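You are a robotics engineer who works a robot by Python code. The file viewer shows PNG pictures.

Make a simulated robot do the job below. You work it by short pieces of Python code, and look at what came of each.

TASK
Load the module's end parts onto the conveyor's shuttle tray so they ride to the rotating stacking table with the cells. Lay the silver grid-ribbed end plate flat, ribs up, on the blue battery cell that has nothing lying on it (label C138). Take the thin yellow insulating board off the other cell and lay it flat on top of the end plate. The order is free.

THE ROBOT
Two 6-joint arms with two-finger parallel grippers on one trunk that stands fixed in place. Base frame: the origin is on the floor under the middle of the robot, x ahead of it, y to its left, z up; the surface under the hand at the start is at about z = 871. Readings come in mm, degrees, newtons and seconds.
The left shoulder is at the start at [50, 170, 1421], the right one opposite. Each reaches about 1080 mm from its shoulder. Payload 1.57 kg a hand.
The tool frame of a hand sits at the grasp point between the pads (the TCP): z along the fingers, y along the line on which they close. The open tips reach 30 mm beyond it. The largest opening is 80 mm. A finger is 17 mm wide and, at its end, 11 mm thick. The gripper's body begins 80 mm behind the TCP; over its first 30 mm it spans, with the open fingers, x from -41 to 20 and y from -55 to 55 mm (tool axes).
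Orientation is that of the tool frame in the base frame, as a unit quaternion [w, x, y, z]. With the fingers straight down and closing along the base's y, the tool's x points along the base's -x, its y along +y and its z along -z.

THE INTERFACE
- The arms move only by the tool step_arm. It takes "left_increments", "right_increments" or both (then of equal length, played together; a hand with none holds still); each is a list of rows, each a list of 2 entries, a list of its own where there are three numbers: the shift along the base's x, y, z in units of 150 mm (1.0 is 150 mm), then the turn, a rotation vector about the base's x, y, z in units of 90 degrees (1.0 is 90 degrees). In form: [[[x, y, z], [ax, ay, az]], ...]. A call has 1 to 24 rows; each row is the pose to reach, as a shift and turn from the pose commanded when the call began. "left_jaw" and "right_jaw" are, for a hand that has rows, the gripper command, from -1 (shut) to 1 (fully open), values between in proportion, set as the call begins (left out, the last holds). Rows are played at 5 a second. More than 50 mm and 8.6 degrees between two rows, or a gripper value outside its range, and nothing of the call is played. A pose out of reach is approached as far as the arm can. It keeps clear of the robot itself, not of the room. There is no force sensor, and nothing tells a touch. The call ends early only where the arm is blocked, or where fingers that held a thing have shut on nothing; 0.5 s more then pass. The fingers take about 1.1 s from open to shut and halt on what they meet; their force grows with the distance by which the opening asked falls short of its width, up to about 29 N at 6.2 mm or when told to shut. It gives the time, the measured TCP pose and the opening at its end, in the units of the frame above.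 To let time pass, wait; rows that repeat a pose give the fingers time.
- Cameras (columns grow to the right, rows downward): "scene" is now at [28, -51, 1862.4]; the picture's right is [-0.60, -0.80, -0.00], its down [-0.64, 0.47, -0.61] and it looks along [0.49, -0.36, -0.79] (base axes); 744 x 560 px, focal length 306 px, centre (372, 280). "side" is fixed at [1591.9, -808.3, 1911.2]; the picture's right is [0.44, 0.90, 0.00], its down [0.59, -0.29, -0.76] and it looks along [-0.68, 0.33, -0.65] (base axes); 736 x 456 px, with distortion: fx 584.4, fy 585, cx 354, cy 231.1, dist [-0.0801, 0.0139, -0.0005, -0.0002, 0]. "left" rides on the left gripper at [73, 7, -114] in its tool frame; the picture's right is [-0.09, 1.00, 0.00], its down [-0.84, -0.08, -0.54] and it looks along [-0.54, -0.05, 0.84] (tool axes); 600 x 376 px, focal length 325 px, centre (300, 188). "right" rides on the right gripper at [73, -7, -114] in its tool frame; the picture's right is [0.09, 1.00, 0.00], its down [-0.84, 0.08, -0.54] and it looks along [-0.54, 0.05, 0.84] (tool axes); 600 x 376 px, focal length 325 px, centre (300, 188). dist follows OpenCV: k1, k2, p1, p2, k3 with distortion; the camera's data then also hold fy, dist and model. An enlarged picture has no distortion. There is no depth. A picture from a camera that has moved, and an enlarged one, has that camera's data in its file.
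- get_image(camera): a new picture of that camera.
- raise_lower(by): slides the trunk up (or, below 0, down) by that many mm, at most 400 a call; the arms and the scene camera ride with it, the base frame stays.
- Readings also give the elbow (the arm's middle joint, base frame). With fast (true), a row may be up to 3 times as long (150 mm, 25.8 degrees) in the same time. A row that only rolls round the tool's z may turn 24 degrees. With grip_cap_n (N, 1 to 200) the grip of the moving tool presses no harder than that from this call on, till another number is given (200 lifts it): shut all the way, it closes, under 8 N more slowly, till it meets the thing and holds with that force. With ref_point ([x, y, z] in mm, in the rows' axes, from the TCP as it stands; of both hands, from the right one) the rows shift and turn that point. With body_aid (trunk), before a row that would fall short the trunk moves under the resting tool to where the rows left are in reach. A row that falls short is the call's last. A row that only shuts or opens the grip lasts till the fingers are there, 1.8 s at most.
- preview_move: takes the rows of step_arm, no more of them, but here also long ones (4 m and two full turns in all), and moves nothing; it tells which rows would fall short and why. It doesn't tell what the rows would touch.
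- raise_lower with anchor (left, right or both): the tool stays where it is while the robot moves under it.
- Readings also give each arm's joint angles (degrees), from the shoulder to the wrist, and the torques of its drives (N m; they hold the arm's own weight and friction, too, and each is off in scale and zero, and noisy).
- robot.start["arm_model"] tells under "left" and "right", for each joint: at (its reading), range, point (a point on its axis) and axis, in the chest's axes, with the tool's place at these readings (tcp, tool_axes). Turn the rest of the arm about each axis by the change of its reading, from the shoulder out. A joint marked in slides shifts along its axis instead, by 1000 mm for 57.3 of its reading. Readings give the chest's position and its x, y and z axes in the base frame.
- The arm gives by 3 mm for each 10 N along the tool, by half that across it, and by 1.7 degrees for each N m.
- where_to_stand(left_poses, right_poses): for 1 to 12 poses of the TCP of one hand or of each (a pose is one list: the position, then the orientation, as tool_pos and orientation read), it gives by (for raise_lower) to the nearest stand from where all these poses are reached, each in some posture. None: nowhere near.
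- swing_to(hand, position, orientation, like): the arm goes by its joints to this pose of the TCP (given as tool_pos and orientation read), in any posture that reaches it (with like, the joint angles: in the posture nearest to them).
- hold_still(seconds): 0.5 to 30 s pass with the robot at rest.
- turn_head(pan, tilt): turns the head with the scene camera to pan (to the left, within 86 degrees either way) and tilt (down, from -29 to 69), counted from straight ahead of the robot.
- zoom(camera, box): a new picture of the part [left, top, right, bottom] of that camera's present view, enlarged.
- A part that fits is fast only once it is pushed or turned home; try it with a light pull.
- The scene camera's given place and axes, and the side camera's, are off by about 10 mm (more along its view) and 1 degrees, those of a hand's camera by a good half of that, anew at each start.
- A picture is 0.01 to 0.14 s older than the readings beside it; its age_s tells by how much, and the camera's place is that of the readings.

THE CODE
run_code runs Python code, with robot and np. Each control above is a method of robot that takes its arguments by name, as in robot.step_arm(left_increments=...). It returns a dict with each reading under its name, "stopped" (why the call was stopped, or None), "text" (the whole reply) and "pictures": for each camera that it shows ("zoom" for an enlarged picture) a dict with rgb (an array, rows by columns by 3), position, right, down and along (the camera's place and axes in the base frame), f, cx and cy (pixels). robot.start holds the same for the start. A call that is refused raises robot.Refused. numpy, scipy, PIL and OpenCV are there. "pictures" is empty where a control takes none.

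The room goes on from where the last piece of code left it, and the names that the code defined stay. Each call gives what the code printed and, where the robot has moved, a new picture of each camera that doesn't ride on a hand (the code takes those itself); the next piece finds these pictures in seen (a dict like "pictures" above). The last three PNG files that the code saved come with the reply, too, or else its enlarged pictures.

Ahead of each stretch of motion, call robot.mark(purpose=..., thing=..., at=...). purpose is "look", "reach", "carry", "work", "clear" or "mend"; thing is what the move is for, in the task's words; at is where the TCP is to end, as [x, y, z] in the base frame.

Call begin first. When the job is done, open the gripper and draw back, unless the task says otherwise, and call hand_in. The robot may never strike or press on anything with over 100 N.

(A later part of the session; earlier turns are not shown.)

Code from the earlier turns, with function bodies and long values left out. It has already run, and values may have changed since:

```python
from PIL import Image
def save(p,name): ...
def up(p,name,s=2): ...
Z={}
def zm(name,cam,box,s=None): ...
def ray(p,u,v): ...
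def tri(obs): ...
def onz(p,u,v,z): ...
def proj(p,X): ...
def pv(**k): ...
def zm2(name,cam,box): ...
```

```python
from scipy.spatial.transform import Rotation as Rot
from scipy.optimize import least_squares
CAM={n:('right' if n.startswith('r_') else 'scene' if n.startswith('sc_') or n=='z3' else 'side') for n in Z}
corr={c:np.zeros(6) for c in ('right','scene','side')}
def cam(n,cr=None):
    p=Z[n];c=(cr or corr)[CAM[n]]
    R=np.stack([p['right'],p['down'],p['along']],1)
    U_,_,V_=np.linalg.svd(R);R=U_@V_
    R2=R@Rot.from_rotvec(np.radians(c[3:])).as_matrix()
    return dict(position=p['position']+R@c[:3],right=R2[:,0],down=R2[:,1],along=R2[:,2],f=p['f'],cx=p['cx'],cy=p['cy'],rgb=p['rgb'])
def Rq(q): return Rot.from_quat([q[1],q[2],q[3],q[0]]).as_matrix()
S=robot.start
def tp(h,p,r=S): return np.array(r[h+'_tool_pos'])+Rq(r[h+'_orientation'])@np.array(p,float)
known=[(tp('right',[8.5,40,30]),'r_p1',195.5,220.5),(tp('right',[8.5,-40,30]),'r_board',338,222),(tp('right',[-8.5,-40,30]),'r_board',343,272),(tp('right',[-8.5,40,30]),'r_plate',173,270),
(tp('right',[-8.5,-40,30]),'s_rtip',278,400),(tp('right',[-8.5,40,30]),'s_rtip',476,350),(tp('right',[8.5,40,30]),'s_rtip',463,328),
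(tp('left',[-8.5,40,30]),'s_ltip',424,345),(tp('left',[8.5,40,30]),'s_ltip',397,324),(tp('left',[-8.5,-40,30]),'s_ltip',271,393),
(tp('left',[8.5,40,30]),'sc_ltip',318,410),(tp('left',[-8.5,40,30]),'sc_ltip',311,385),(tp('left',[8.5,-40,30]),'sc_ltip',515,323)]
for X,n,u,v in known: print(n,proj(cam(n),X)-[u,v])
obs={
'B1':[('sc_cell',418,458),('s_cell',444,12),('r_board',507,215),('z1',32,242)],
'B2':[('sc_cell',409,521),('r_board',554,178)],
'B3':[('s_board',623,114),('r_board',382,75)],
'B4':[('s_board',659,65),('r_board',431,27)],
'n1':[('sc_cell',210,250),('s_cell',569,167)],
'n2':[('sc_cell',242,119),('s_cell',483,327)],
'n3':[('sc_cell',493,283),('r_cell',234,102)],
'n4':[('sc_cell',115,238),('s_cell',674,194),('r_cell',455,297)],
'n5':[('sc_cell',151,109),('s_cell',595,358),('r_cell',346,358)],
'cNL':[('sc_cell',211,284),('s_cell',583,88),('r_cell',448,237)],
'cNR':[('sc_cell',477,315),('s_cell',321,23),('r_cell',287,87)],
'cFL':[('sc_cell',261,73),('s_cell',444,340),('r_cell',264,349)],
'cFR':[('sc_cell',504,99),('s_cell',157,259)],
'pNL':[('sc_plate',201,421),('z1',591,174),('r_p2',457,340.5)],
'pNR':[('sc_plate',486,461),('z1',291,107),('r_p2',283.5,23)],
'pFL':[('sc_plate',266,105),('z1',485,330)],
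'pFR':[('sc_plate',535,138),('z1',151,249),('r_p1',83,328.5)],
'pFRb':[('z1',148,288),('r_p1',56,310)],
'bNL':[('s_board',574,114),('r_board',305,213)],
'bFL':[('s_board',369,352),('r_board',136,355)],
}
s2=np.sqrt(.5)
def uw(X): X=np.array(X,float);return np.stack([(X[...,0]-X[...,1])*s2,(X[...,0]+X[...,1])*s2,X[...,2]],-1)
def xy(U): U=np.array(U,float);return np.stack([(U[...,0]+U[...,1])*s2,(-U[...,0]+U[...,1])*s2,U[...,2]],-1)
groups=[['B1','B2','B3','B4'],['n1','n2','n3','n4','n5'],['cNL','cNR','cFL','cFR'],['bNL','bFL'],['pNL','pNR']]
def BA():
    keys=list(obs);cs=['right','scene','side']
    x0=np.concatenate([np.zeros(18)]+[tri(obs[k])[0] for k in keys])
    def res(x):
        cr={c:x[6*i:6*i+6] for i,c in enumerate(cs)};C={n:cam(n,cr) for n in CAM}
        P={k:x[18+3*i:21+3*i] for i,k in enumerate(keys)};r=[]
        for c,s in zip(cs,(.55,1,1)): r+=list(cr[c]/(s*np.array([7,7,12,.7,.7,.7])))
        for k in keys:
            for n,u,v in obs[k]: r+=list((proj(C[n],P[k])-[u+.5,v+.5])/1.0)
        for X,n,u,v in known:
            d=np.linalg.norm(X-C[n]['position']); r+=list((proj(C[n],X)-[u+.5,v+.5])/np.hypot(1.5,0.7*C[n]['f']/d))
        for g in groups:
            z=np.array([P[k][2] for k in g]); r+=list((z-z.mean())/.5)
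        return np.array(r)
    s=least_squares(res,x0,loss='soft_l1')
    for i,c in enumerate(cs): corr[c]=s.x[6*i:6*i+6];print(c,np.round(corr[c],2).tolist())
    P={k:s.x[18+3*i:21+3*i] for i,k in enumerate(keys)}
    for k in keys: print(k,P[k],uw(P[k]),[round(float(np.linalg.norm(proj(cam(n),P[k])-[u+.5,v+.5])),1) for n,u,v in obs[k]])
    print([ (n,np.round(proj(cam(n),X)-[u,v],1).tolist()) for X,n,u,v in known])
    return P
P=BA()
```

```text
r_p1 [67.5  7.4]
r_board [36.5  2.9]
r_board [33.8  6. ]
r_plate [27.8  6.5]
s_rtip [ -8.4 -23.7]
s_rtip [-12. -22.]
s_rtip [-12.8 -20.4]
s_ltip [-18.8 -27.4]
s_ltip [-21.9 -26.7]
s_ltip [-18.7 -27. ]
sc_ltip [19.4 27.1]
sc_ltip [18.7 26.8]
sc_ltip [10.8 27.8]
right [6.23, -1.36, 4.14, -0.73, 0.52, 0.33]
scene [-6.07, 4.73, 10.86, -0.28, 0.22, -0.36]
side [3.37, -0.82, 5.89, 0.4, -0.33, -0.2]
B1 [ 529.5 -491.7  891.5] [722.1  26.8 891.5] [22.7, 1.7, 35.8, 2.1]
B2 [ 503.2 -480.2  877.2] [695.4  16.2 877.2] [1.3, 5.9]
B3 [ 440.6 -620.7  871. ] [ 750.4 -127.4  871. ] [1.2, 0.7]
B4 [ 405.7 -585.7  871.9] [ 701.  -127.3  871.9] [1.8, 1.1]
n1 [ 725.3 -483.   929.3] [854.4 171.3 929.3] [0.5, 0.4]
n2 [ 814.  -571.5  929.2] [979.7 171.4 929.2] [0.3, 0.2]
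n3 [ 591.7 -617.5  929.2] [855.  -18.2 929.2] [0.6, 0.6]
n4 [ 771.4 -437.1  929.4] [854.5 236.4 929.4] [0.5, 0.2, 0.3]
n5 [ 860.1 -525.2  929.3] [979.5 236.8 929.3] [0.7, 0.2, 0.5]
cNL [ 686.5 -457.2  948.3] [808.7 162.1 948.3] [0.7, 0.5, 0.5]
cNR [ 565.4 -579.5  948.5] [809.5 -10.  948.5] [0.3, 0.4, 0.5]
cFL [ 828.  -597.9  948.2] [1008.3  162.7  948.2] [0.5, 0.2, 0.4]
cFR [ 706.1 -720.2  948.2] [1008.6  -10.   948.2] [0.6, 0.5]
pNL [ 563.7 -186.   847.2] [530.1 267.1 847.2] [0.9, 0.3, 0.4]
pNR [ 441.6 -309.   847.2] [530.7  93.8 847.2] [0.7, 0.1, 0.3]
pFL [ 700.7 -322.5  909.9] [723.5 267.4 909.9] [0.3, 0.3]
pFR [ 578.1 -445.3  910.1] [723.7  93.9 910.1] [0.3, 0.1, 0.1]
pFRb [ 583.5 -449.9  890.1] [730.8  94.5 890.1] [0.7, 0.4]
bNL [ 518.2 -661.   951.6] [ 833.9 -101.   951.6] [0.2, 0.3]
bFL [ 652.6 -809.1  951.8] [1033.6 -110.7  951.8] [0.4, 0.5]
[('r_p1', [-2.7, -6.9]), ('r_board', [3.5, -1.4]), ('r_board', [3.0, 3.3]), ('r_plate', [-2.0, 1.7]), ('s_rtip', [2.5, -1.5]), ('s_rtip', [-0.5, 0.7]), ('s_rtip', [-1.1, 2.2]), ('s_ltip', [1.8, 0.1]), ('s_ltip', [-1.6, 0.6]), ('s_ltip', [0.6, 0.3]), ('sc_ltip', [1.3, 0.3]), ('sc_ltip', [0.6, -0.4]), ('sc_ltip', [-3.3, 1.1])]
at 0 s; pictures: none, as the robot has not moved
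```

```python
obs['B1']=[('sc_cell',418,458),('r_board',507,215)]
obs['B2']=[('sc_cell',409,521),('r_board',554,178),('s_cell',444,12),('z1',32,242)]
P=BA()
def oz(n,u,v,z): return uw(onz(cam(n),u+.5,v+.5,z))
zc=P['cNL'][2]; zb=P['bNL'][2]
print('board',[oz('s_board',*q,zb) for q in [(574,114),(369,352),(109,264),(335,43)]])
print('C139',[oz('s_board',*q,zc) for q in [(595,91),(409,327),(346,31)]])
print('far wall screws',[oz('s_board',*q,929) for q in [(210,330),(335,366)]])
# plate frame
pc=(P['pNL']+P['pNR']+P['pFL']+P['pFR'])/4
e1=(P['pFL']+P['pFR']-P['pNL']-P['pNR'])/2;L=np.linalg.norm(e1);e1/=L
e2=(P['pFL']-P['pFR']+P['pNL']-P['pNR'])/2;W=np.linalg.norm(e2);e2/=W
nn=np.cross(e1,e2);print('plate',pc,uw(pc),L,W,uw(e1)*100,uw(e2)*100,np.degrees(np.arccos(nn[2])),(P['pFR']-P['pFRb'])@nn)
def onpl(n,u,v,h=0):
    o,d=ray(cam(n),u+.5,v+.5);X=o+d*((pc+h*nn-o)@nn)/(d@nn);return np.array([(X-pc)@e1,(X-pc)@e2])
for q in [(1085,239),(1045,271),(1110,277),(1073,312),(724,568),(750,605),(682,605)]: print(q,onpl('r_p1',q[0]/2,q[1]/2))
for q in [(570,690),(588,718),(545,714),(684,264),(699,290),(805,486),(817,508),(653,287)]: print(q,onpl('r_p2',q[0]/2,q[1]/2))
for h in (-12,-14,-16,-18): print(h,onpl('r_p1',984/2,256/2,h),onpl('r_p2',603/2,279/2,h))
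Z['sc0']=S['pictures']['scene'];CAM['sc0']='scene'
print('deck near edge',oz('sc0',634,423,826),oz('sc0',203,357,826),oz('s_left',414,377,826))
print('fence bar', oz('sc0',229,152,1100),oz('sc0',120,290,1100))
```

```text
right [6.38, -1.32, 4.18, -0.7, 0.48, 0.38]
scene [-9.3, 3.35, 9.79, -0.35, 0.4, -0.4]
side [0.38, -3.87, 5.89, 0.27, -0.21, -0.2]
B1 [ 541.5 -519.   869. ] [749.9  15.9 869. ] [0.6, 0.7]
B2 [ 506.2 -483.8  869.1] [700.   15.8 869.1] [0.8, 0.4, 0.5, 0.9]
B3 [ 440.2 -620.7  869.1] [ 750.2 -127.6  869.1] [0.2, 0.3]
B4 [ 405.3 -585.6  869.1] [ 700.7 -127.5  869.1] [0.5, 0.5]
n1 [ 725.1 -483.3  929.3] [854.5 171.  929.3] [0.4, 0.4]
n2 [ 813.6 -571.9  929.2] [979.7 170.9 929.2] [0.3, 0.2]
n3 [ 591.5 -617.8  929.2] [855.1 -18.6 929.2] [0.4, 0.3]
n4 [ 771.2 -437.4  929.3] [854.6 236.  929.3] [0.4, 0.3, 0.4]
n5 [ 859.7 -525.5  929.2] [979.5 236.3 929.2] [0.7, 0.2, 0.7]
cNL [ 686.4 -457.5  948.3] [808.9 161.9 948.3] [0.6, 0.6, 0.7]
cNR [ 565.3 -579.7  948.5] [809.6 -10.2 948.5] [0.6, 0.4, 0.3]
cFL [ 827.6 -598.3  948.3] [1008.2  162.1  948.3] [0.4, 0.2, 0.3]
cFR [ 705.8 -720.6  948.3] [1008.6  -10.5  948.3] [0.8, 0.6]
pNL [ 564.  -185.9  846.6] [530.3 267.4 846.6] [0.5, 0.2, 0.3]
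pNR [ 441.8 -308.8  846.5] [530.7  94.  846.5] [1.2, 0.4, 0.3]
pFL [ 700.7 -322.6  909.6] [723.6 267.3 909.6] [0.2, 0.2]
pFR [ 578.2 -445.5  909.8] [723.8  93.8 909.8] [0.5, 0.3, 0.2]
pFRb [ 583.6 -450.   889.7] [730.9  94.4 889.7] [0.5, 0.3]
bNL [ 518.1 -661.1  951.4] [ 833.8 -101.1  951.4] [0.2, 0.2]
bFL [ 652.1 -809.3  951.6] [1033.4 -111.2  951.6] [0.4, 0.5]
[('r_p1', [-3.1, -6.8]), ('r_board', [3.3, -1.1]), ('r_board', [2.9, 3.5]), ('r_plate', [-2.1, 1.8]), ('s_rtip', [2.6, -1.9]), ('s_rtip', [-0.3, 0.1]), ('s_rtip', [-1.1, 1.6]), ('s_ltip', [1.7, 0.3]), ('s_ltip', [-1.7, 0.8]), ('s_ltip', [0.7, 0.6]), ('sc_ltip', [1.5, 0.4]), ('sc_ltip', [0.6, -0.3]), ('sc_ltip', [-2.9, 1.1])]
board [array([ 834. , -101.1,  951.4]), array([1033.2, -111.6,  951.4]), array([1025. , -283. ,  951.4]), array([ 825.7, -270.7,  951.4])]
C139 [array([ 809.3, -101.4,  948.3]), array([1008.7, -103.3,  948.3]), array([ 811.1, -273.4,  948.3])]
far wall screws [array([1032.6, -218.5,  929. ]), array([1032.4, -138.9,  929. ])]
plate [ 571.1 -315.7  878.1] [627.1 180.6 878.1] 203.25672707234537 173.43910115560274 [95.1 -0.1 31.1] [ -0.2 100.   -0. ] 18.095571648841705 21.24453407183035
(1085, 239) [-38.3 -33.7]
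(1045, 271) [-30.9 -34.3]
(1110, 277) [-38.4 -25.9]
(1073, 312) [-31.1 -25.8]
(724, 568) [ 31.6 -34.2]
(750, 605) [ 31.8 -26.3]
(682, 605) [ 39.8 -34.5]
(570, 690) [-38.3  25.5]
(588, 718) [-38.4  34.2]
(545, 714) [-31.3  25.8]
(684, 264) [-101.1  -33.1]
(699, 290) [-101.3  -26.2]
(805, 486) [-101.3   27.4]
(817, 508) [-101.3   33.8]
(653, 287) [-93.7 -34. ]
-12 [-29.6 -35.6] [-92.6 -35.5]
-14 [-30.4 -34.3] [-93.7 -34.2]
-16 [-31.2 -33.1] [-94.8 -32.9]
-18 [-32.  -31.8] [-95.9 -31.7]
deck near edge [ 395.4 -797.   826. ] [397.4 632.  826. ] [400.5 635.6 826. ]
fence bar [1228.   802.6 1100. ] [ 466.7  803.7 1100. ]
at 0 s; pictures: none, as the robot has not moved
```

```python
last=dict(S)
def upd(r):
    for k,v in r.items():
        if k not in ('pictures',): last[k]=v
    R=Rq(last['right_orientation']);t=np.array(last['right_tool_pos'])
    print('stopped',r['stopped'],'| t',last['clock'],'| tcp',t,'tip uw',uw(t+30*R[:,2]),'w',last['right_width'],'chest',last['chest position'][2])
    print('  zaxis',np.round(uw(R[:,2]),3).tolist(),'yaxis',np.round(uw(R[:,1]),3).tolist(),'q',last['right_joint angles'],'tq',last['right_joint torques'],'| left',last['left_tool_pos'])
    return r
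def Rt(phi,psi=0,rho=0):
    return Rot.from_euler('z',-45+psi,degrees=True).as_matrix()@Rot.from_euler('y',-phi,degrees=True).as_matrix()@np.diag([-1.,1,-1])@Rot.from_euler('z',rho,degrees=True).as_matrix()
# state: tip u, tip w, phi, psi, rho ; the height follows from the wrist's
def pose(s,wz=0):
    R=Rt(*s[2:]);tip=xy([s[0],s[1],wz+250*R[2,2]]);return tip-30*R[:,2],R
def reach(s):
    t,R=pose(s);w=t-220*R[:,2];return np.linalg.norm(w[:2]-[50.3,-170.3])
t0=uw(S['right_tool_pos']);cur=np.array([t0[0],t0[1],0,45,0.])
def ease(n): 
    t=np.arange(1,n+1)/n;return (1-np.cos(np.pi*t))/2
def line(a,b,n): a=np.array(a,float);b=np.array(b,float);return [a+(b-a)*e for e in ease(n)]
def rows(states,s0=None):
    p0,R0=pose(cur if s0 is None else s0);out=[];pp,Rp=p0,R0;mx=[0,0]
    for s in states:
        p,R=pose(s);out.append([((p-p0)/150).tolist(),(Rot.from_matrix(R@R0.T).as_rotvec(degrees=True)/90).tolist()])
        mx=[max(mx[0],np.linalg.norm(p-pp)),max(mx[1],np.degrees(Rot.from_matrix(R@Rp.T).magnitude()))];pp,Rp=p,R
    rr=[reach(s) for s in states];print('rows',len(out),'max step',np.array(mx),'reach',round(min(rr)),round(max(rr)))
    return out
def go(states,**k):
    global cur
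    r=robot.step_arm(right_increments=rows(states),**k);cur=np.array(states[-1],float);return upd(r)
tipg=uw(pc-11.5*nn);print(tipg)
sg=[tipg[0],tipg[1],18.1,0,0];wz_g=tipg[2]+250*np.cos(np.radians(18.1));print(wz_g,pose(sg,wz_g)[0])
st=line(cur,sg,11);lrows=[[[-250/150*e,0,0],[0,0,0]] for e in ease(11)]
pv(right_increments=rows(st),left_increments=lrows)
# chest plate outline, seen from the scene camera
for q in [(403,397),(330,440),(478,393),(569,495),(210,548)]: print(q,oz('sc0',*q,1311),oz('sc0',*q,1290))
print('guard strip',oz('sc_plate',100,447,850),oz('sc_plate',100,510,850),oz('r_p2',400,125,850),oz('r_p2',500,45,850),oz('z1',100,35,850),oz('z1',200,22,850))
```

```text
[630.7 180.6 867.2]
1104.8325471055552 [ 567.1 -311.6  895.7]
rows 11 max step [37.5  6.9] reach 471 525
every row is in reach
(403, 397) [ 220.5  -42.5 1311. ] [ 226.8  -43.9 1290. ]
(330, 440) [ 137.    66.5 1311. ] [ 140.    69.4 1290. ]
(478, 393) [ 246.7 -171.  1311. ] [ 254.1 -177.4 1290. ]
(569, 495) [ 118.3 -293.5 1311. ] [ 120.6 -304.7 1290. ]
(210, 548) [ -12.6  194.8 1311. ] [ -15.3  202.6 1290. ]
guard strip [503.2 321.6 850. ] [464.4 309.9 850. ] [513.1 157.4 850. ] [472.3 152.3 850. ] [511.1 -29.3 850. ] [481.4  20.2 850. ]
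at 0 s; pictures: scene, side
```

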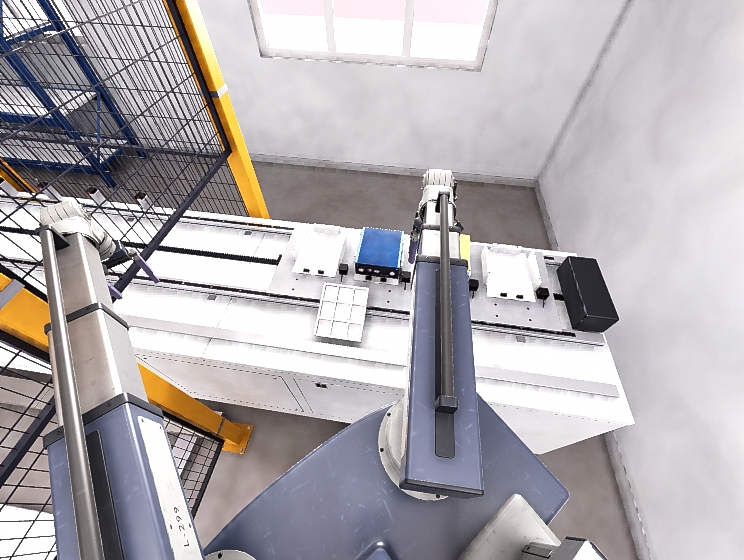

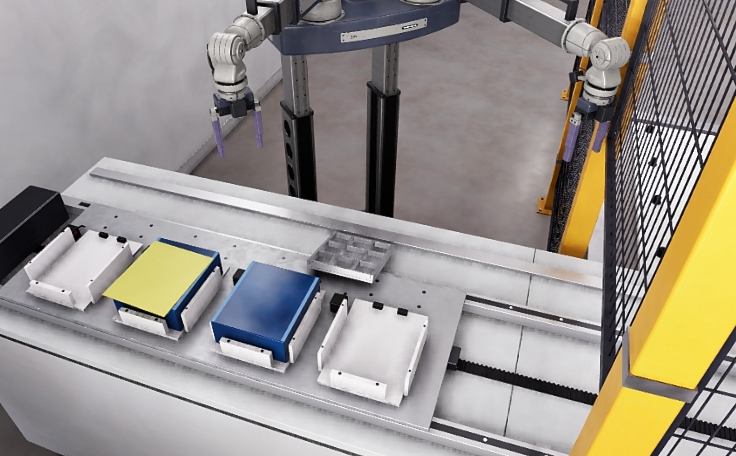

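```python
robot.mark(purpose='reach',thing='silver grid-ribbed end plate',at=pose(sg,wz_g)[0].tolist())
r=go(st,left_increments=lrows,right_jaw=1)
if r['stopped'] is None and last['left_tool_pos'][0]<560:
    upd(robot.raise_lower(by=-270))
from PIL import ImageDraw
def snap(name,c,box=None,pts=(),segs=(),s=None):
    z=(robot.zoom(camera=c,box=box)['pictures']['zoom'] if box else robot.get_image(camera=c)['pictures'][c])
    Z[name]=z;CAM[name]=c;draw(name,pts,segs,s);return z
def draw(name,pts=(),segs=(),s=None):
    s=s or 2;C=cam(name);im=Image.fromarray(C['rgb']);im=im.resize((im.width*s,im.height*s),Image.LANCZOS);d=ImageDraw.Draw(im)
    for X in pts:
        u,v=proj(C,X)*s;d.line([u-5,v,u+5,v],fill='red');d.line([u,v-5,u,v+5],fill='red')
    for a,b in segs: d.line(list(proj(C,a)*s)+list(proj(C,b)*s),fill='red')
    im.save(name+'.png')
gp=[pc+a*e1+b*e2 for a in (-39,-31,31,39) for b in (-34,-26,26,34)]+[pc+a*e1+b*e2 for a in (-102,102) for b in (-87,87)]
tips=[tp('right',[a,b,30],last) for a in (-8.5,8.5) for b in (-40,40)]
snap('a1','right',pts=gp+tips)
snap('a2','side',[270,150,440,300],pts=gp+tips)
```

```text
rows 11 max step [37.5  6.9] reach 471 525
stopped None | t 2.6 | tcp [ 566.9 -311.  1211.8] tip uw [ 630.1  180.8 1183.3] w 80.0 chest 1421.0
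  zaxis [0.312, -0.004, -0.95] yaxis [0.001, 1.0, -0.003] q [11.2, 0.0, 2.4, 2.1, -10.5, -75.0, 35.3] tq [0.11, 0.02, -0.46, -0.37, -0.12, 0.33, 0.0] | left [542.2, 170.5, 1199.2]
stopped None | t 6.2 | tcp [ 566.8 -311.2  941.4] tip uw [630.2 180.8 912.9] w 80.0 chest 1150.6
  zaxis [0.312, 0.001, -0.95] yaxis [0.0, 1.0, 0.001] q [11.1, 0.0, 2.4, 2.0, -10.4, -75.0, 35.2] tq [-0.11, 0.04, 0.22, 0.37, -0.19, 0.22, 0.01] | left [542.2, 170.0, 930.8]
at 6 s; pictures: scene, side, a1.png, a2.png
```

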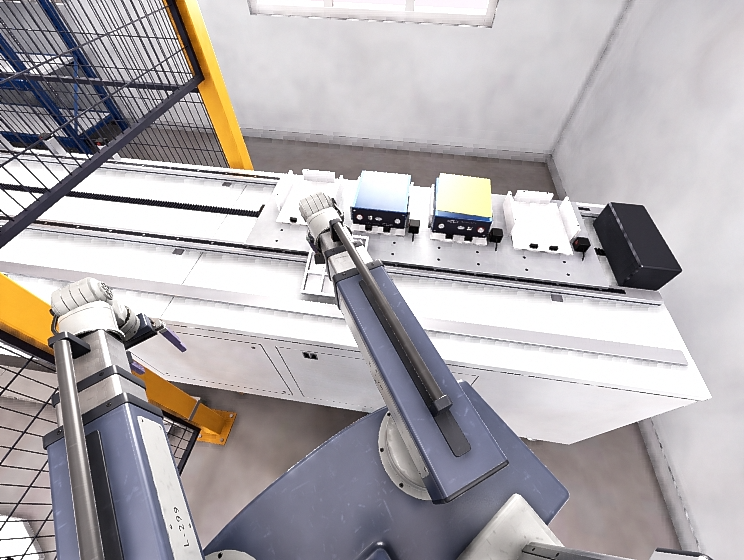

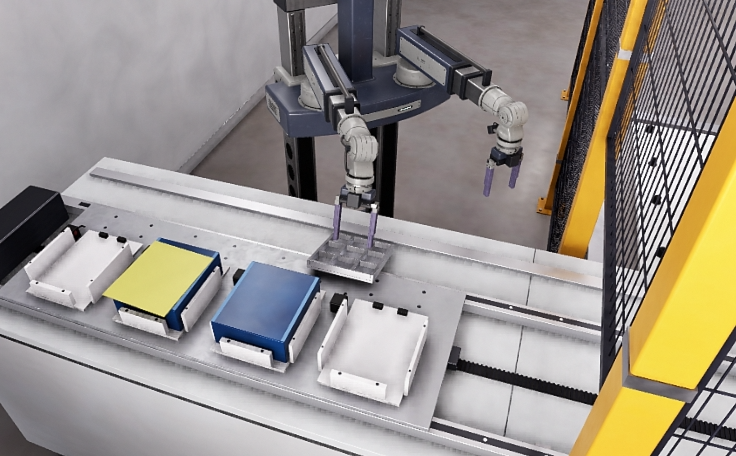

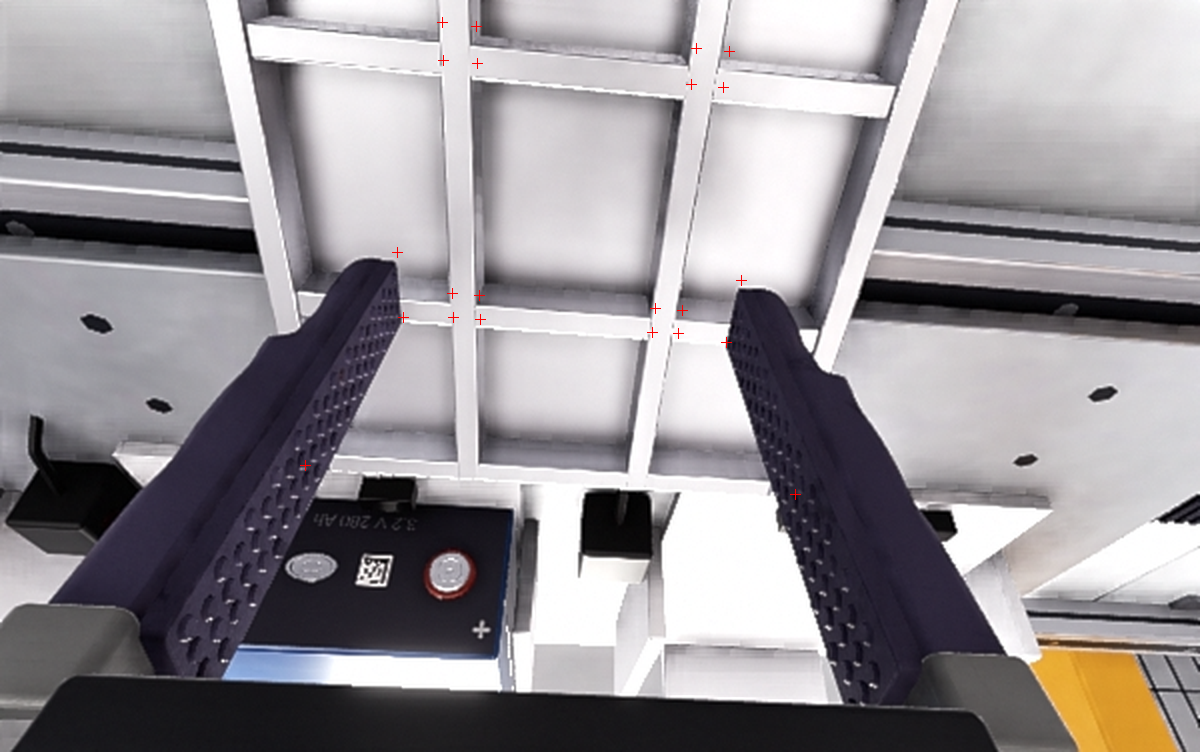

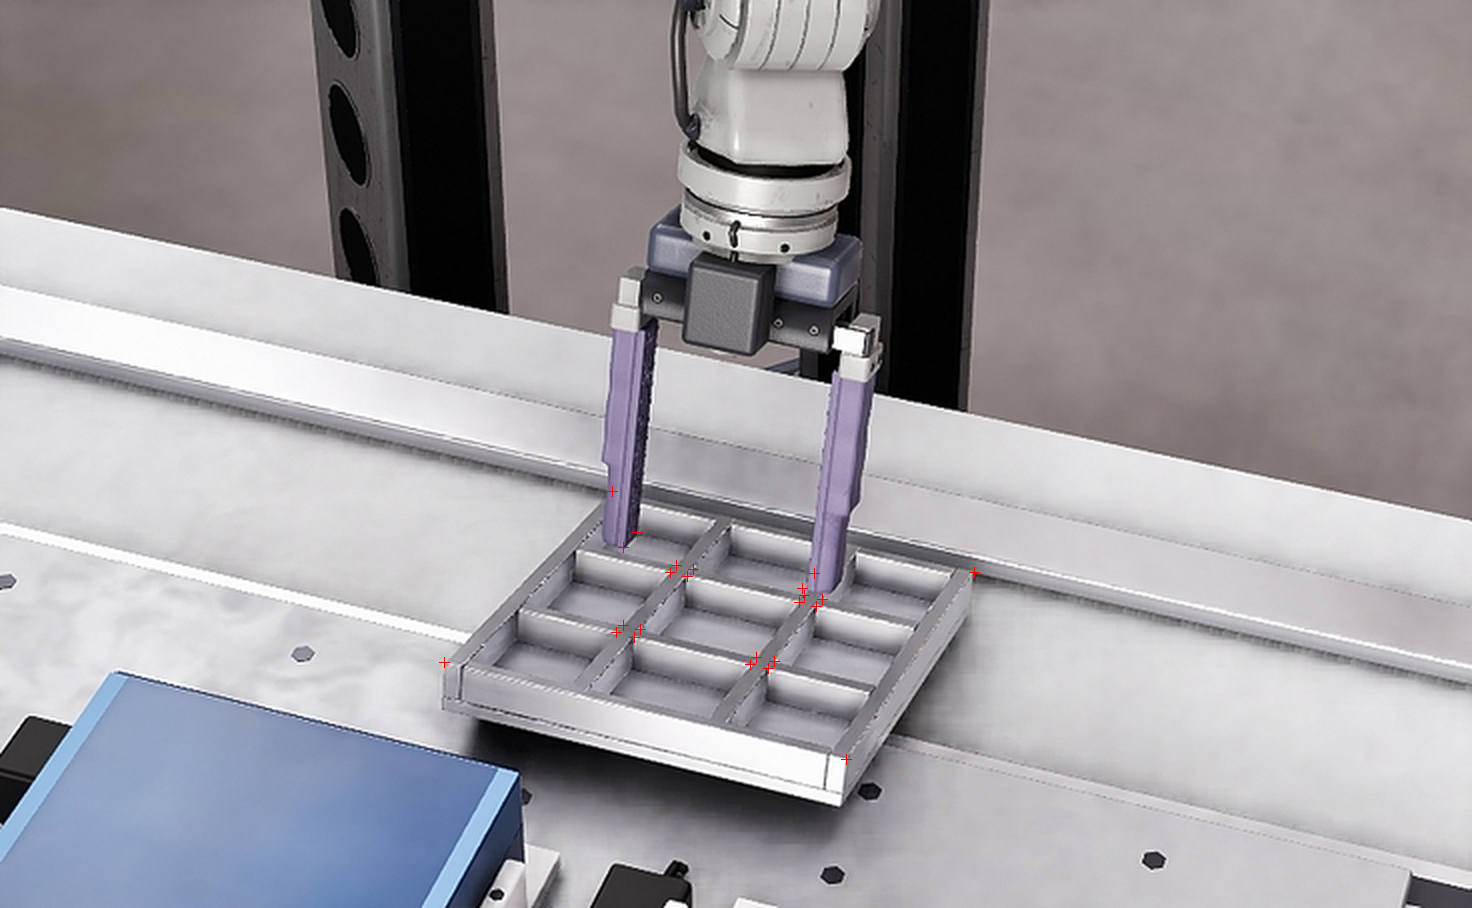

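```python
L1=dict(last)
snap('a3','right',[180,0,420,190],s=2)
snap('a4','scene',[345,160,505,260],s=2)
snap('a5','side',[290,212,412,288],s=2)
```

```text
at 6 s; pictures: a3.png, a4.png, a5.png
```

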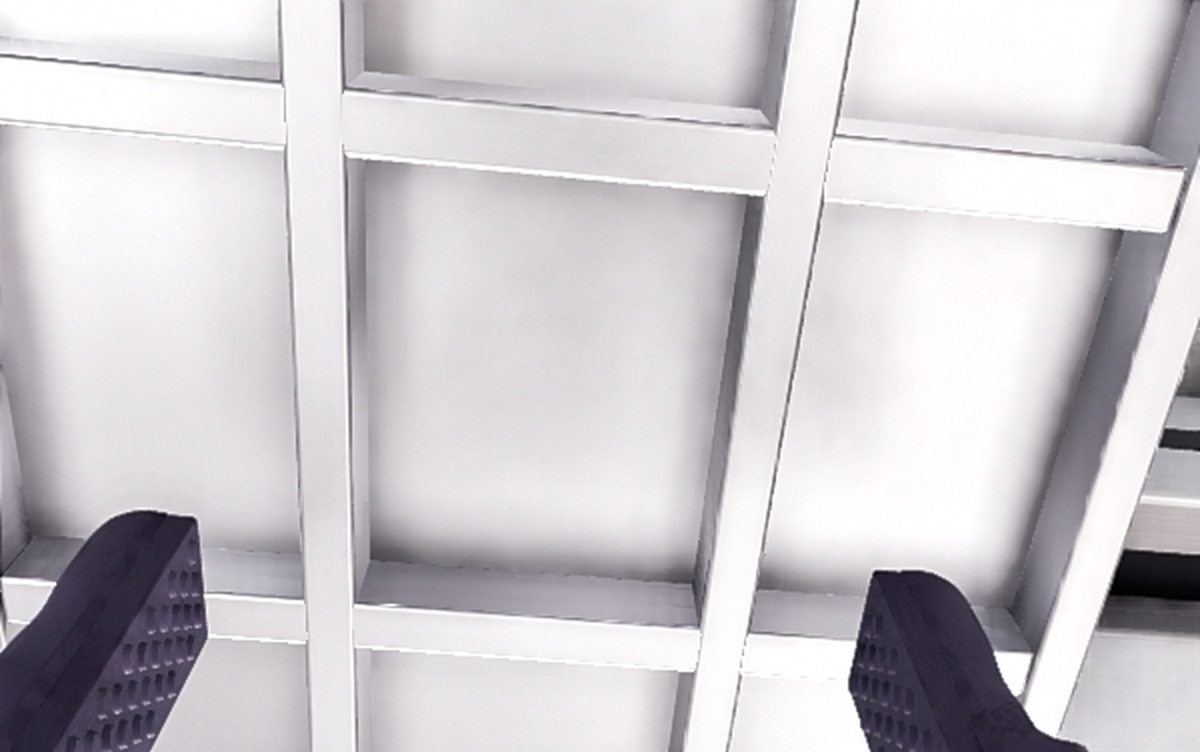

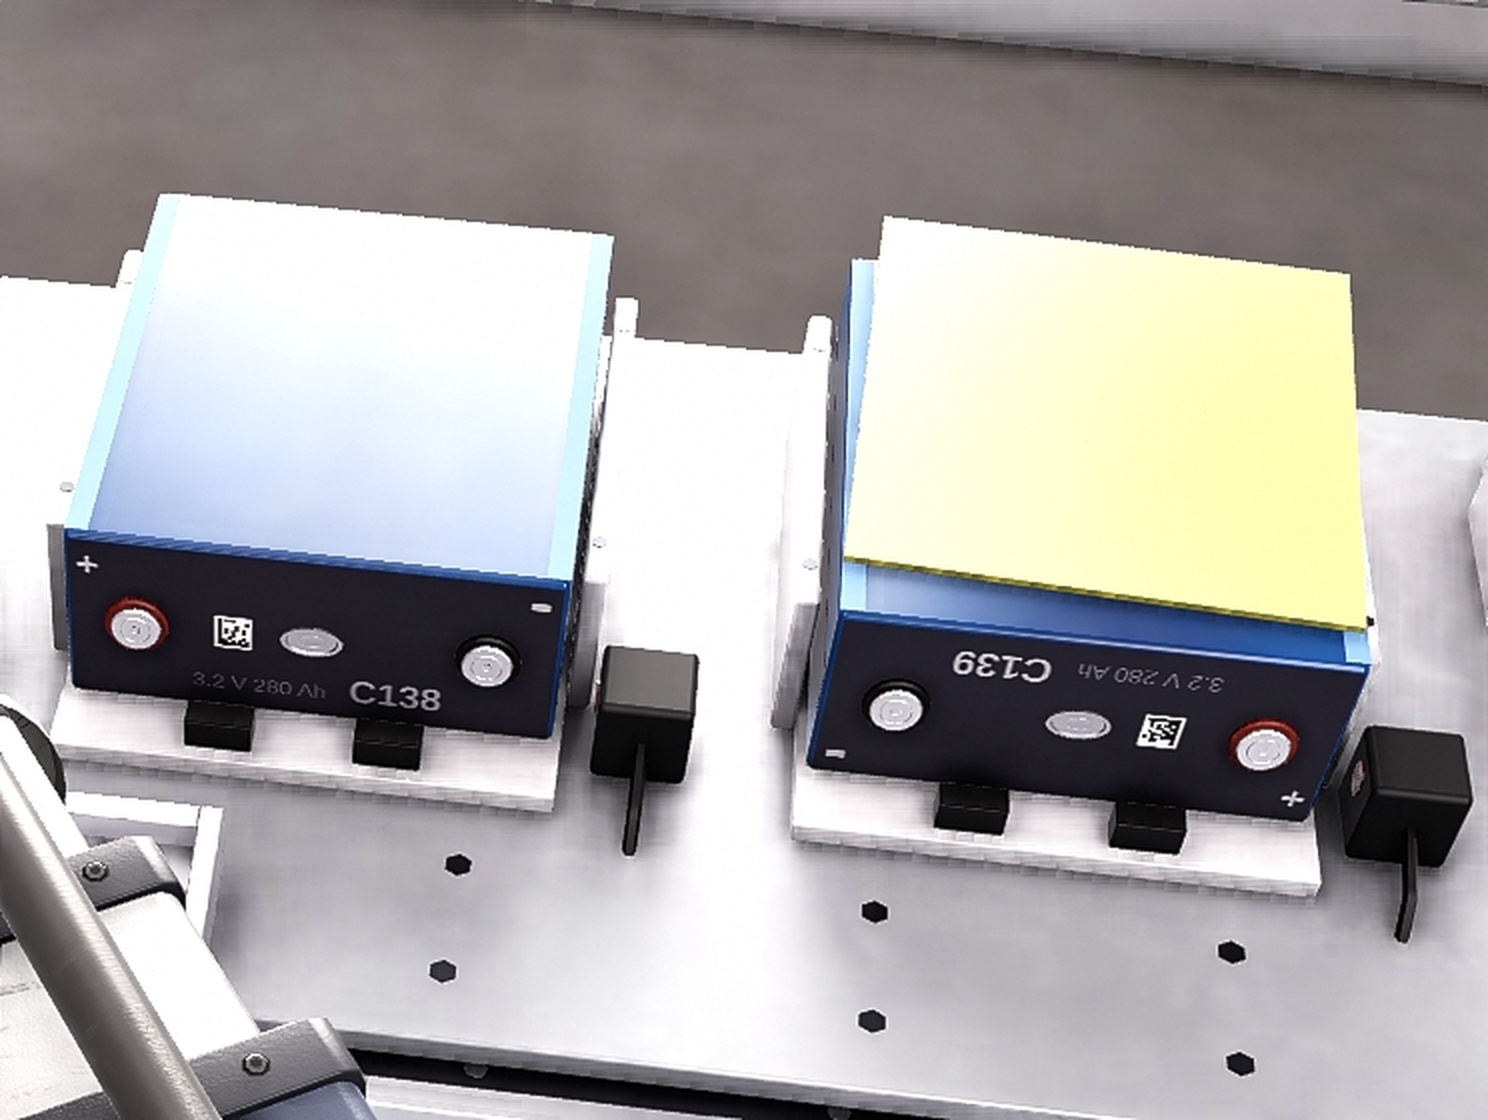

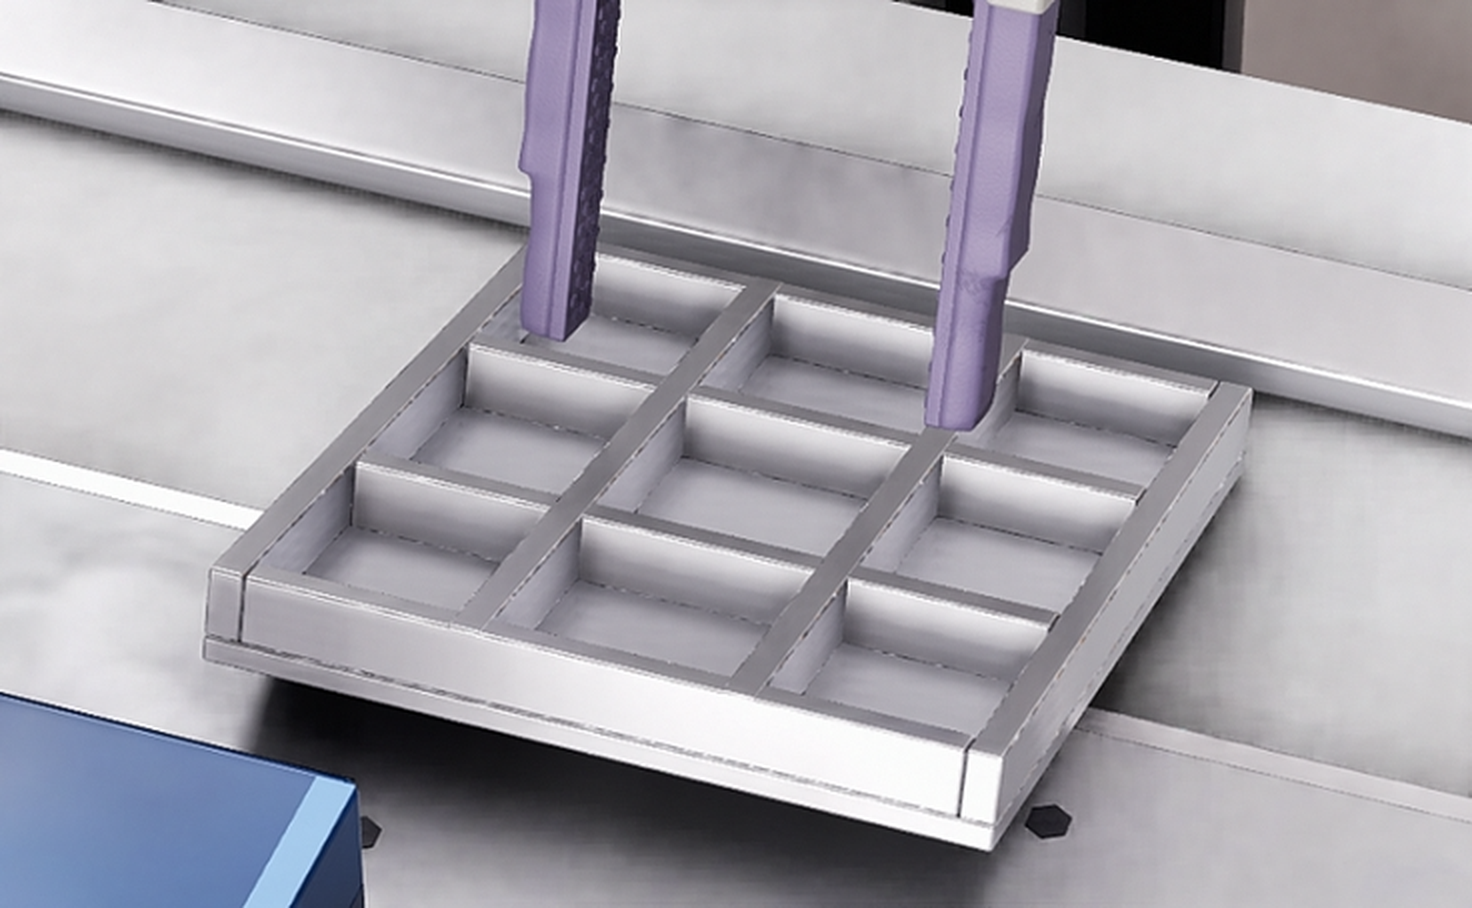

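```python
def h(n,u,v): return (n,u/2-.25,v/2-.25)
obs.update({
'g1':[h('a3',282,83),h('r_p1',1085,239)],'g2':[h('a3',286,148),h('r_p1',1045,271)],'g3':[h('a3',344,91),h('r_p1',1110,277)],
'g4':[h('a3',346,155),h('r_p1',1073,312),h('a5',689,395)],'g5':[h('a3',304,599),h('r_p1',724,568)],'g6':[h('a3',355,603),h('r_p1',750,605)],
'g7':[h('a3',355,646),h('a5',584,517)],'g8':[h('a3',826,201),h('a5',945,454)],'g9':[h('a3',742,674),h('a5',848,581)],
'g10':[h('a3',774,129),h('r_p2',570,690)],'g11':[h('a3',835,136),h('r_p2',588,718)],
'bFR':[h('a4',1350,273),('s_board',109,264)],'bNR':[h('a4',1366,626),('s_board',335,43)]})
for k,q in dict(B1=(458,864),B2=(442,971),B3=(874,911),B4=(872,1021),n1=(66,487),n3=(599,542),bNL=(845,556),bFL=(885,216),cFL=(161,194),cFR=(613,236),pFR=(223,808)).items(): obs[k].append(h('a4',*q))
groups[3]=['bNL','bFL','bFR','bNR']
states=[S,L1]
ST={n:(1 if n[0]=='a' else 0) for n in CAM}
# (hand, sign x, y, picture, u, v)
kn=[('right',1,40,'r_p1',195.5,220.5),('right',1,-40,'r_board',338,222),('right',-1,-40,'r_board',343,272),
('right',-1,-40,'s_rtip',278,400),('right',-1,40,'s_rtip',476,350),('right',1,40,'s_rtip',463,328),
('left',-1,40,'s_ltip',424,345),('left',1,40,'s_ltip',397,324),('left',-1,-40,'s_ltip',271,393),
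('left',1,40,'sc_ltip',318,410),('left',-1,40,'sc_ltip',311,385),('left',1,-40,'sc_ltip',515,323),
('right',-1,-40)+h('a5',563,340),('right',1,-40)+h('a5',588,315),('right',-1,40)+h('a5',925,426),
('right',1,-40)+h('a3',195,517),('right',-1,-40)+h('a3',208,636),('right',1,40)+h('a3',873,571),('right',-1,40)+h('a3',848,685)]
def BA2(verbose=True):
    keys=list(obs);cs=['right','scene','side'];ns=len(states);o=19+ns*18
    x0=np.concatenate([np.concatenate([corr[c] for c in cs]),[7.5],np.zeros(ns*18)]+[tri(obs[k])[0] for k in keys])
    used=set(n for k in keys for n,_,_ in obs[k])|set(k[3] for k in kn)
    def un(x):
        cr={c:x[6*i:6*i+6] for i,c in enumerate(cs)};N=x[19:o].reshape(ns,18);C={}
        for n in used:
            e=N[ST[n]];C[n]=cam(n,dict(right=cr['right']+e[:6],scene=cr['scene']+e[6:12],side=cr['side']))
        return cr,N,C,{k:x[o+3*i:o+3+3*i] for i,k in enumerate(keys)}
    def res(x):
        cr,N,C,P=un(x);r=[]
        for c,s in zip(cs,(.55,1,1)): r+=list(cr[c]/(s*np.array([7,7,12,.7,.7,.7])))
        r+=list((N/np.array([.5]*3+[.15]*3+[.5]*3+[.07]*3+[.6]*6)).ravel())
        for k in keys:
            for n,u,v in obs[k]: r+=list((proj(C[n],P[k])-[u+.5,v+.5])/.7)
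        for hd,sx,y,n,u,v in kn:
            X=tp(hd,[sx*x[18],y,30],states[ST[n]])
            if CAM[n]=='right': Cn=cam(n,cr)
            else: Cn=C[n];X=X+(N[ST[n]][12:15] if hd=='right' else N[ST[n]][15:18])
            r+=list((proj(Cn,X)-[u+.5,v+.5])/1.2)
        for g in groups:
            z=np.array([P[k][2] for k in g]); r+=list((z-z.mean())/.3)
        return np.array(r)
    s=least_squares(res,x0,loss='soft_l1');cr,N,C,P=un(s.x)
    for c in cs: corr[c]=cr[c];print(c,np.round(corr[c],2).tolist())
    print('halfwidth',s.x[18],'cost',s.cost,len(s.fun));print(np.round(N,2).tolist())
    if verbose:
        for k in keys: print(k,uw(P[k]),[round(float(np.linalg.norm(proj(C[n],P[k])-[u+.5,v+.5])),1) for n,u,v in obs[k]])
    return P
P=BA2()
pc=(P['pNL']+P['pNR']+P['pFL']+P['pFR'])/4;print(uw(pc))
tipnow=tp('right',[0,0,30],last);print((tipnow-pc)@e1,(tipnow-pc)@e2,(tipnow-pc)@nn)
```

```text
right [6.88, -1.98, 4.33, -0.65, 0.41, 0.42]
scene [-5.71, 4.75, 11.85, -0.23, 0.24, -0.39]
side [0.95, -3.6, 7.66, 0.29, -0.25, -0.15]
halfwidth 8.459373701911334 cost 58.746686609810695 287
[[-0.2, 0.19, -0.09, -0.17, -0.0, -0.01, -0.09, 0.03, -0.03, -0.01, -0.0, 0.02, 0.05, 0.14, 0.06, -0.12, -1.13, -0.22], [0.49, -0.27, -2.12, 0.13, 0.08, 0.07, 0.07, -0.01, 0.05, 0.01, 0.0, -0.03, 0.16, -0.31, -0.25, -0.0, 0.0, -0.0]]
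B1 [750.3  15.8 870.2] [0.8, 0.5, 0.3]
B2 [700.4  15.8 870.3] [0.7, 0.4, 0.4, 1.0, 0.2]
B3 [ 750.4 -127.3  870.3] [0.2, 0.3, 0.6]
B4 [ 700.7 -127.2  870.2] [1.1, 0.5, 0.4]
n1 [854.7 170.7 930.3] [0.5, 0.3, 0.1]
n2 [979.8 170.7 930.3] [0.3, 0.3]
n3 [855.  -18.7 930.2] [0.5, 0.4, 0.3]
n4 [854.9 235.6 930.3] [0.4, 0.2, 0.3]
n5 [979.7 235.9 930.3] [0.9, 0.2, 0.8]
cNL [809.1 161.5 949.2] [0.7, 0.7, 0.7]
cNR [809.7 -10.2 949.4] [0.7, 0.3, 0.2]
cFL [1008.3  161.9  949.2] [0.3, 0.1, 0.3, 0.2]
cFR [1008.5  -10.5  949.2] [0.5, 0.6, 0.2]
pNL [531.2 266.8 847.7] [0.1, 0.2, 0.1]
pNR [531.6  93.9 847.7] [1.7, 0.2, 0.4]
pFL [724.1 266.8 910.5] [0.1, 0.1]
pFR [724.2  93.6 910.8] [0.7, 0.3, 0.3, 0.4]
pFRb [731.2  94.2 890.8] [0.6, 0.3]
bNL [ 833.7 -101.1  952.2] [0.2, 0.2, 0.2]
bFL [1033.  -111.3  952.4] [0.3, 0.6, 0.1]
g1 [591.5 146.7 867. ] [0.1, 0.1]
g2 [598.5 146.6 868.7] [0.5, 0.9]
g3 [591.4 154.1 867.6] [0.1, 0.2]
g4 [598.2 154.2 869.8] [0.1, 0.2, 0.2]
g5 [657.8 146.7 888. ] [0.1, 0.1]
g6 [657.9 154.4 888.2] [0.5, 0.5]
g7 [664.4 154.2 890.7] [0.0, 0.0]
g8 [598.2 214.1 869.8] [0.2, 0.5]
g9 [664.6 214.1 890.5] [0.1, 0.1]
g10 [591.5 206.3 866.4] [0.1, 0.2]
g11 [591.3 213.9 867.3] [0.3, 0.8]
bFR [1024.5 -283.   952.2] [0.0, 0.0]
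bNR [ 825.1 -271.4  952.2] [0.8, 0.8]
[627.8 180.3 879.2]
12.773065800909702 0.4774316563714687 31.292945368993436
at 6 s; pictures: none, as the robot has not moved
```

```python
r=upd(robot.raise_lower(by=-47))
if r['stopped'] is None:
    go([cur],right_jaw=-1)
snap('b1','right')
snap('b2','side',[290,212,412,288])
```

```text
stopped None | t 7.4 | tcp [ 566.8 -310.5  895.2] tip uw [629.7 181.3 866.7] w 80.0 chest 1103.7
  zaxis [0.312, 0.001, -0.95] yaxis [0.0, 1.0, 0.001] q [11.1, 0.0, 2.4, 2.0, -10.4, -75.0, 35.3] tq [0.3, 0.03, 0.09, 0.23, -0.19, 0.21, -0.02] | left [543.1, 169.6, 883.6]
rows 1 max step [0 0] reach 478 478
stopped None | t 9.0 | tcp [ 566.7 -311.   895.1] tip uw [630.  180.8 866.6] w 67.6 chest 1103.7
  zaxis [0.313, -0.001, -0.95] yaxis [0.001, 1.0, -0.001] q [11.2, 0.0, 2.4, 2.0, -10.4, -75.0, 35.3] tq [0.14, 0.02, 1.04, 1.11, -0.28, 0.56, 0.01] | left [543.1, 169.7, 883.6]
at 9 s; pictures: scene, side, b1.png, b2.png
```

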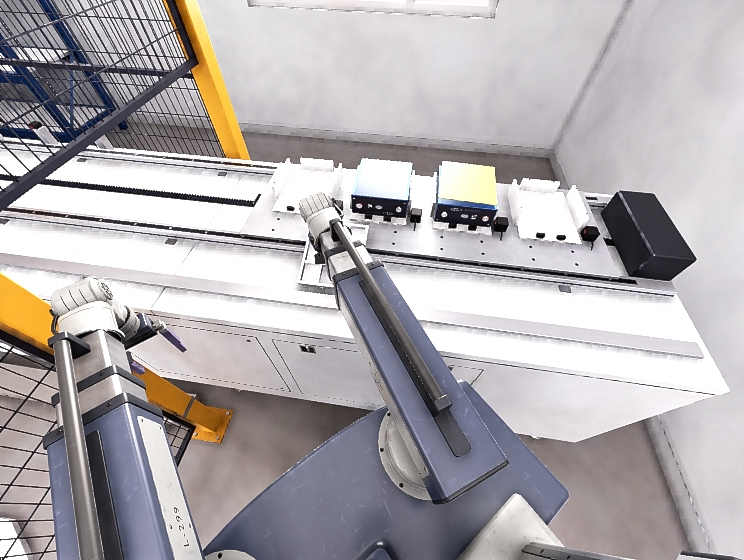

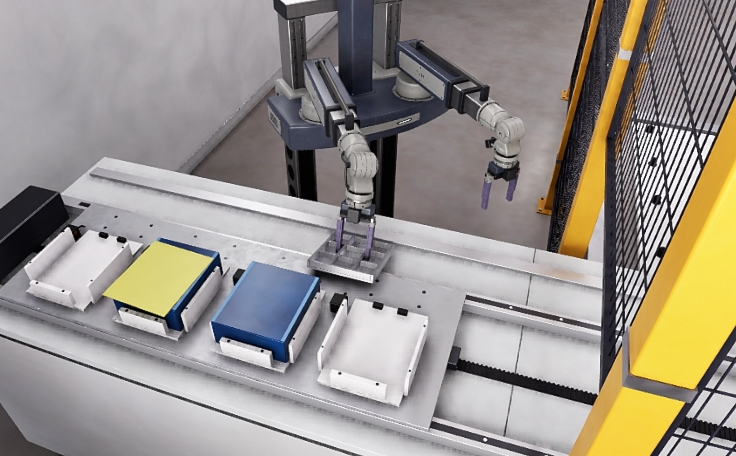

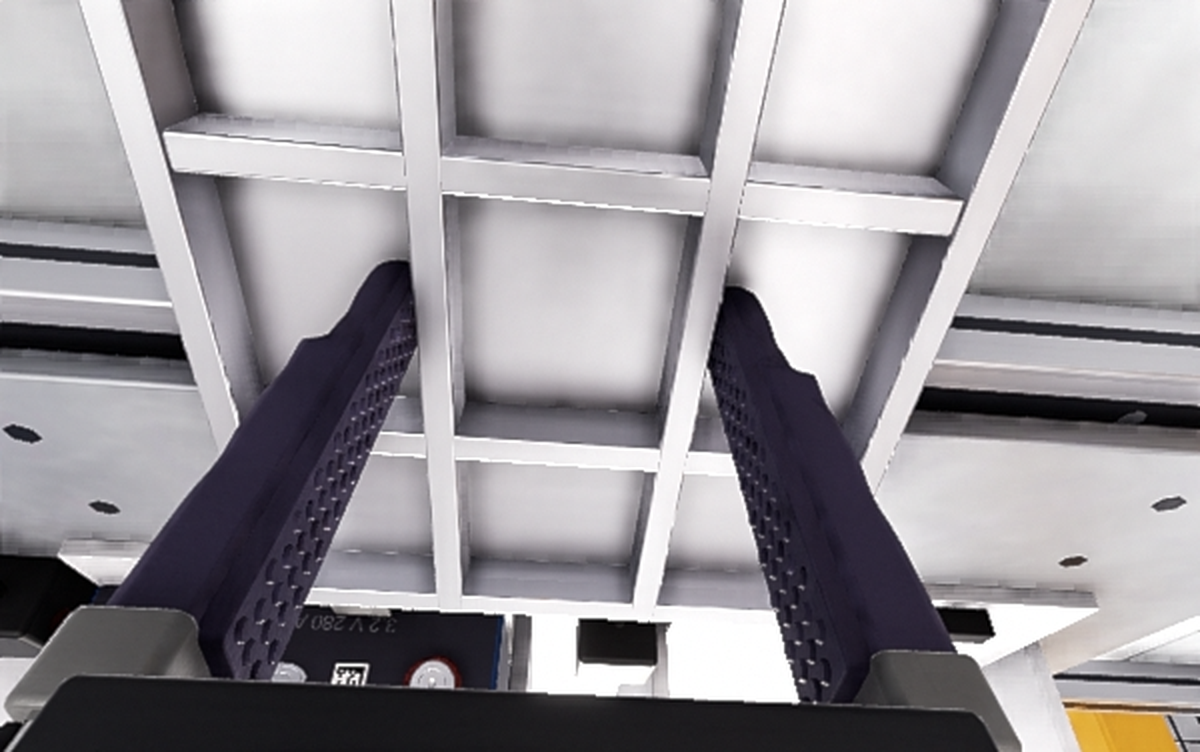

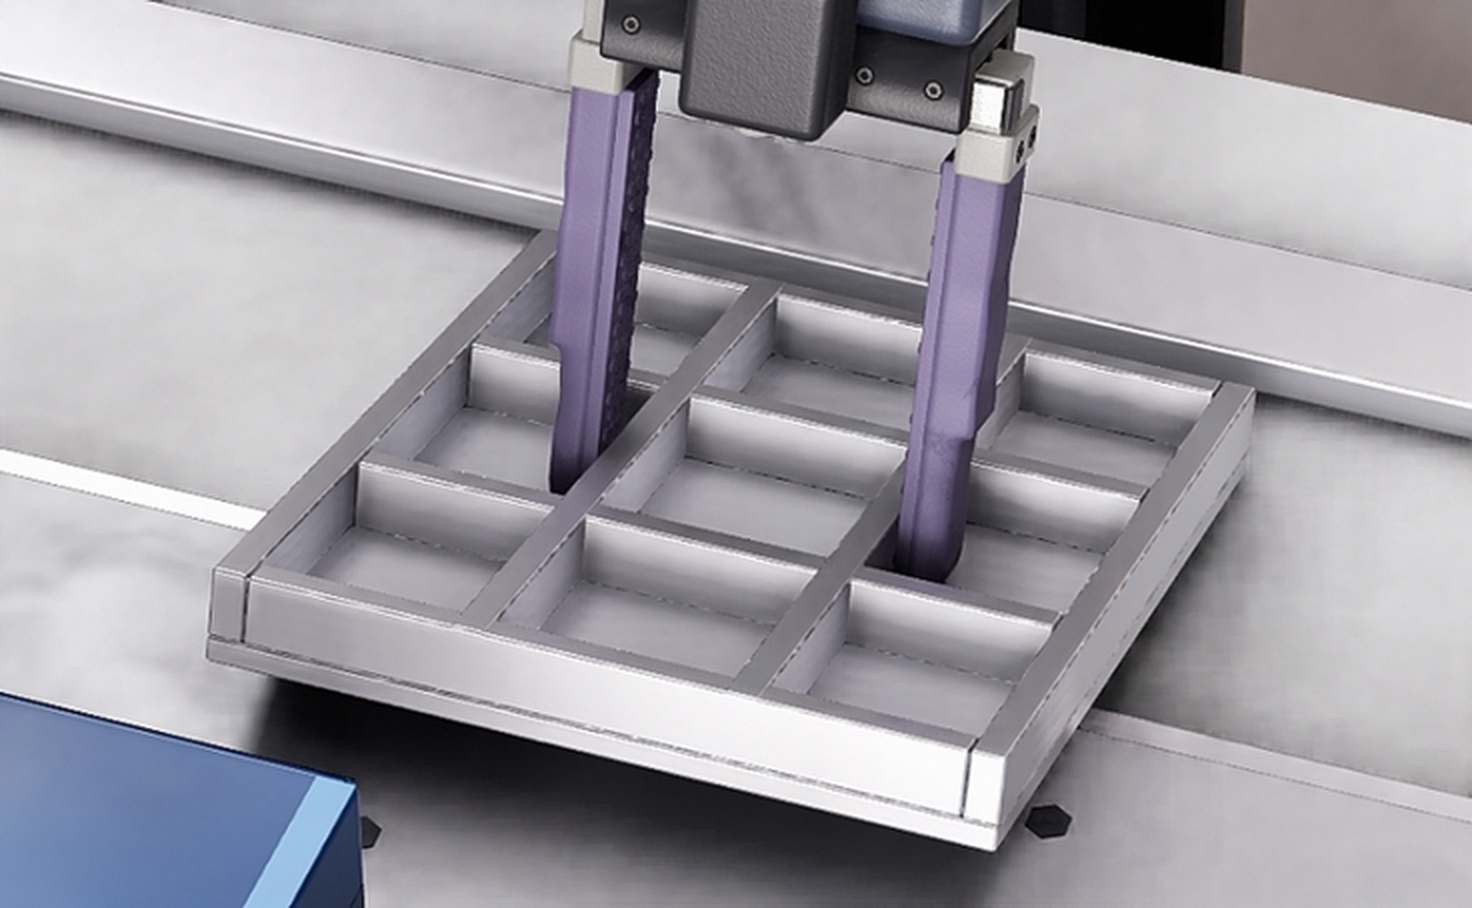

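```python
cc=uw((P['cNL']+P['cNR']+P['cFL']+P['cFR'])/4);print(cc)
sp=[cc[0]-1.5,cc[1],0,0,0]
robot.mark(purpose='carry',thing='silver grid-ribbed end plate',at=xy([sp[0],sp[1],989]).tolist())
r=upd(robot.raise_lower(by=135))
snap('c1','right')
snap('c2','side',[250,140,450,300])
```

```text
[908.9  75.7 949.3]
stopped None | t 11.1 | tcp [ 568.2 -311.  1028.6] tip uw [ 631.1  181.8 1000.1] w 67.6 chest 1238.7
  zaxis [0.313, -0.001, -0.95] yaxis [0.001, 1.0, -0.001] q [11.1, 0.0, 2.4, 2.0, -10.5, -74.9, 35.3] tq [-0.48, 0.04, -0.48, -0.38, -0.67, 0.95, 0.04] | left [544.4, 169.7, 1019.1]
at 11 s; pictures: scene, side, c1.png, c2.png
```

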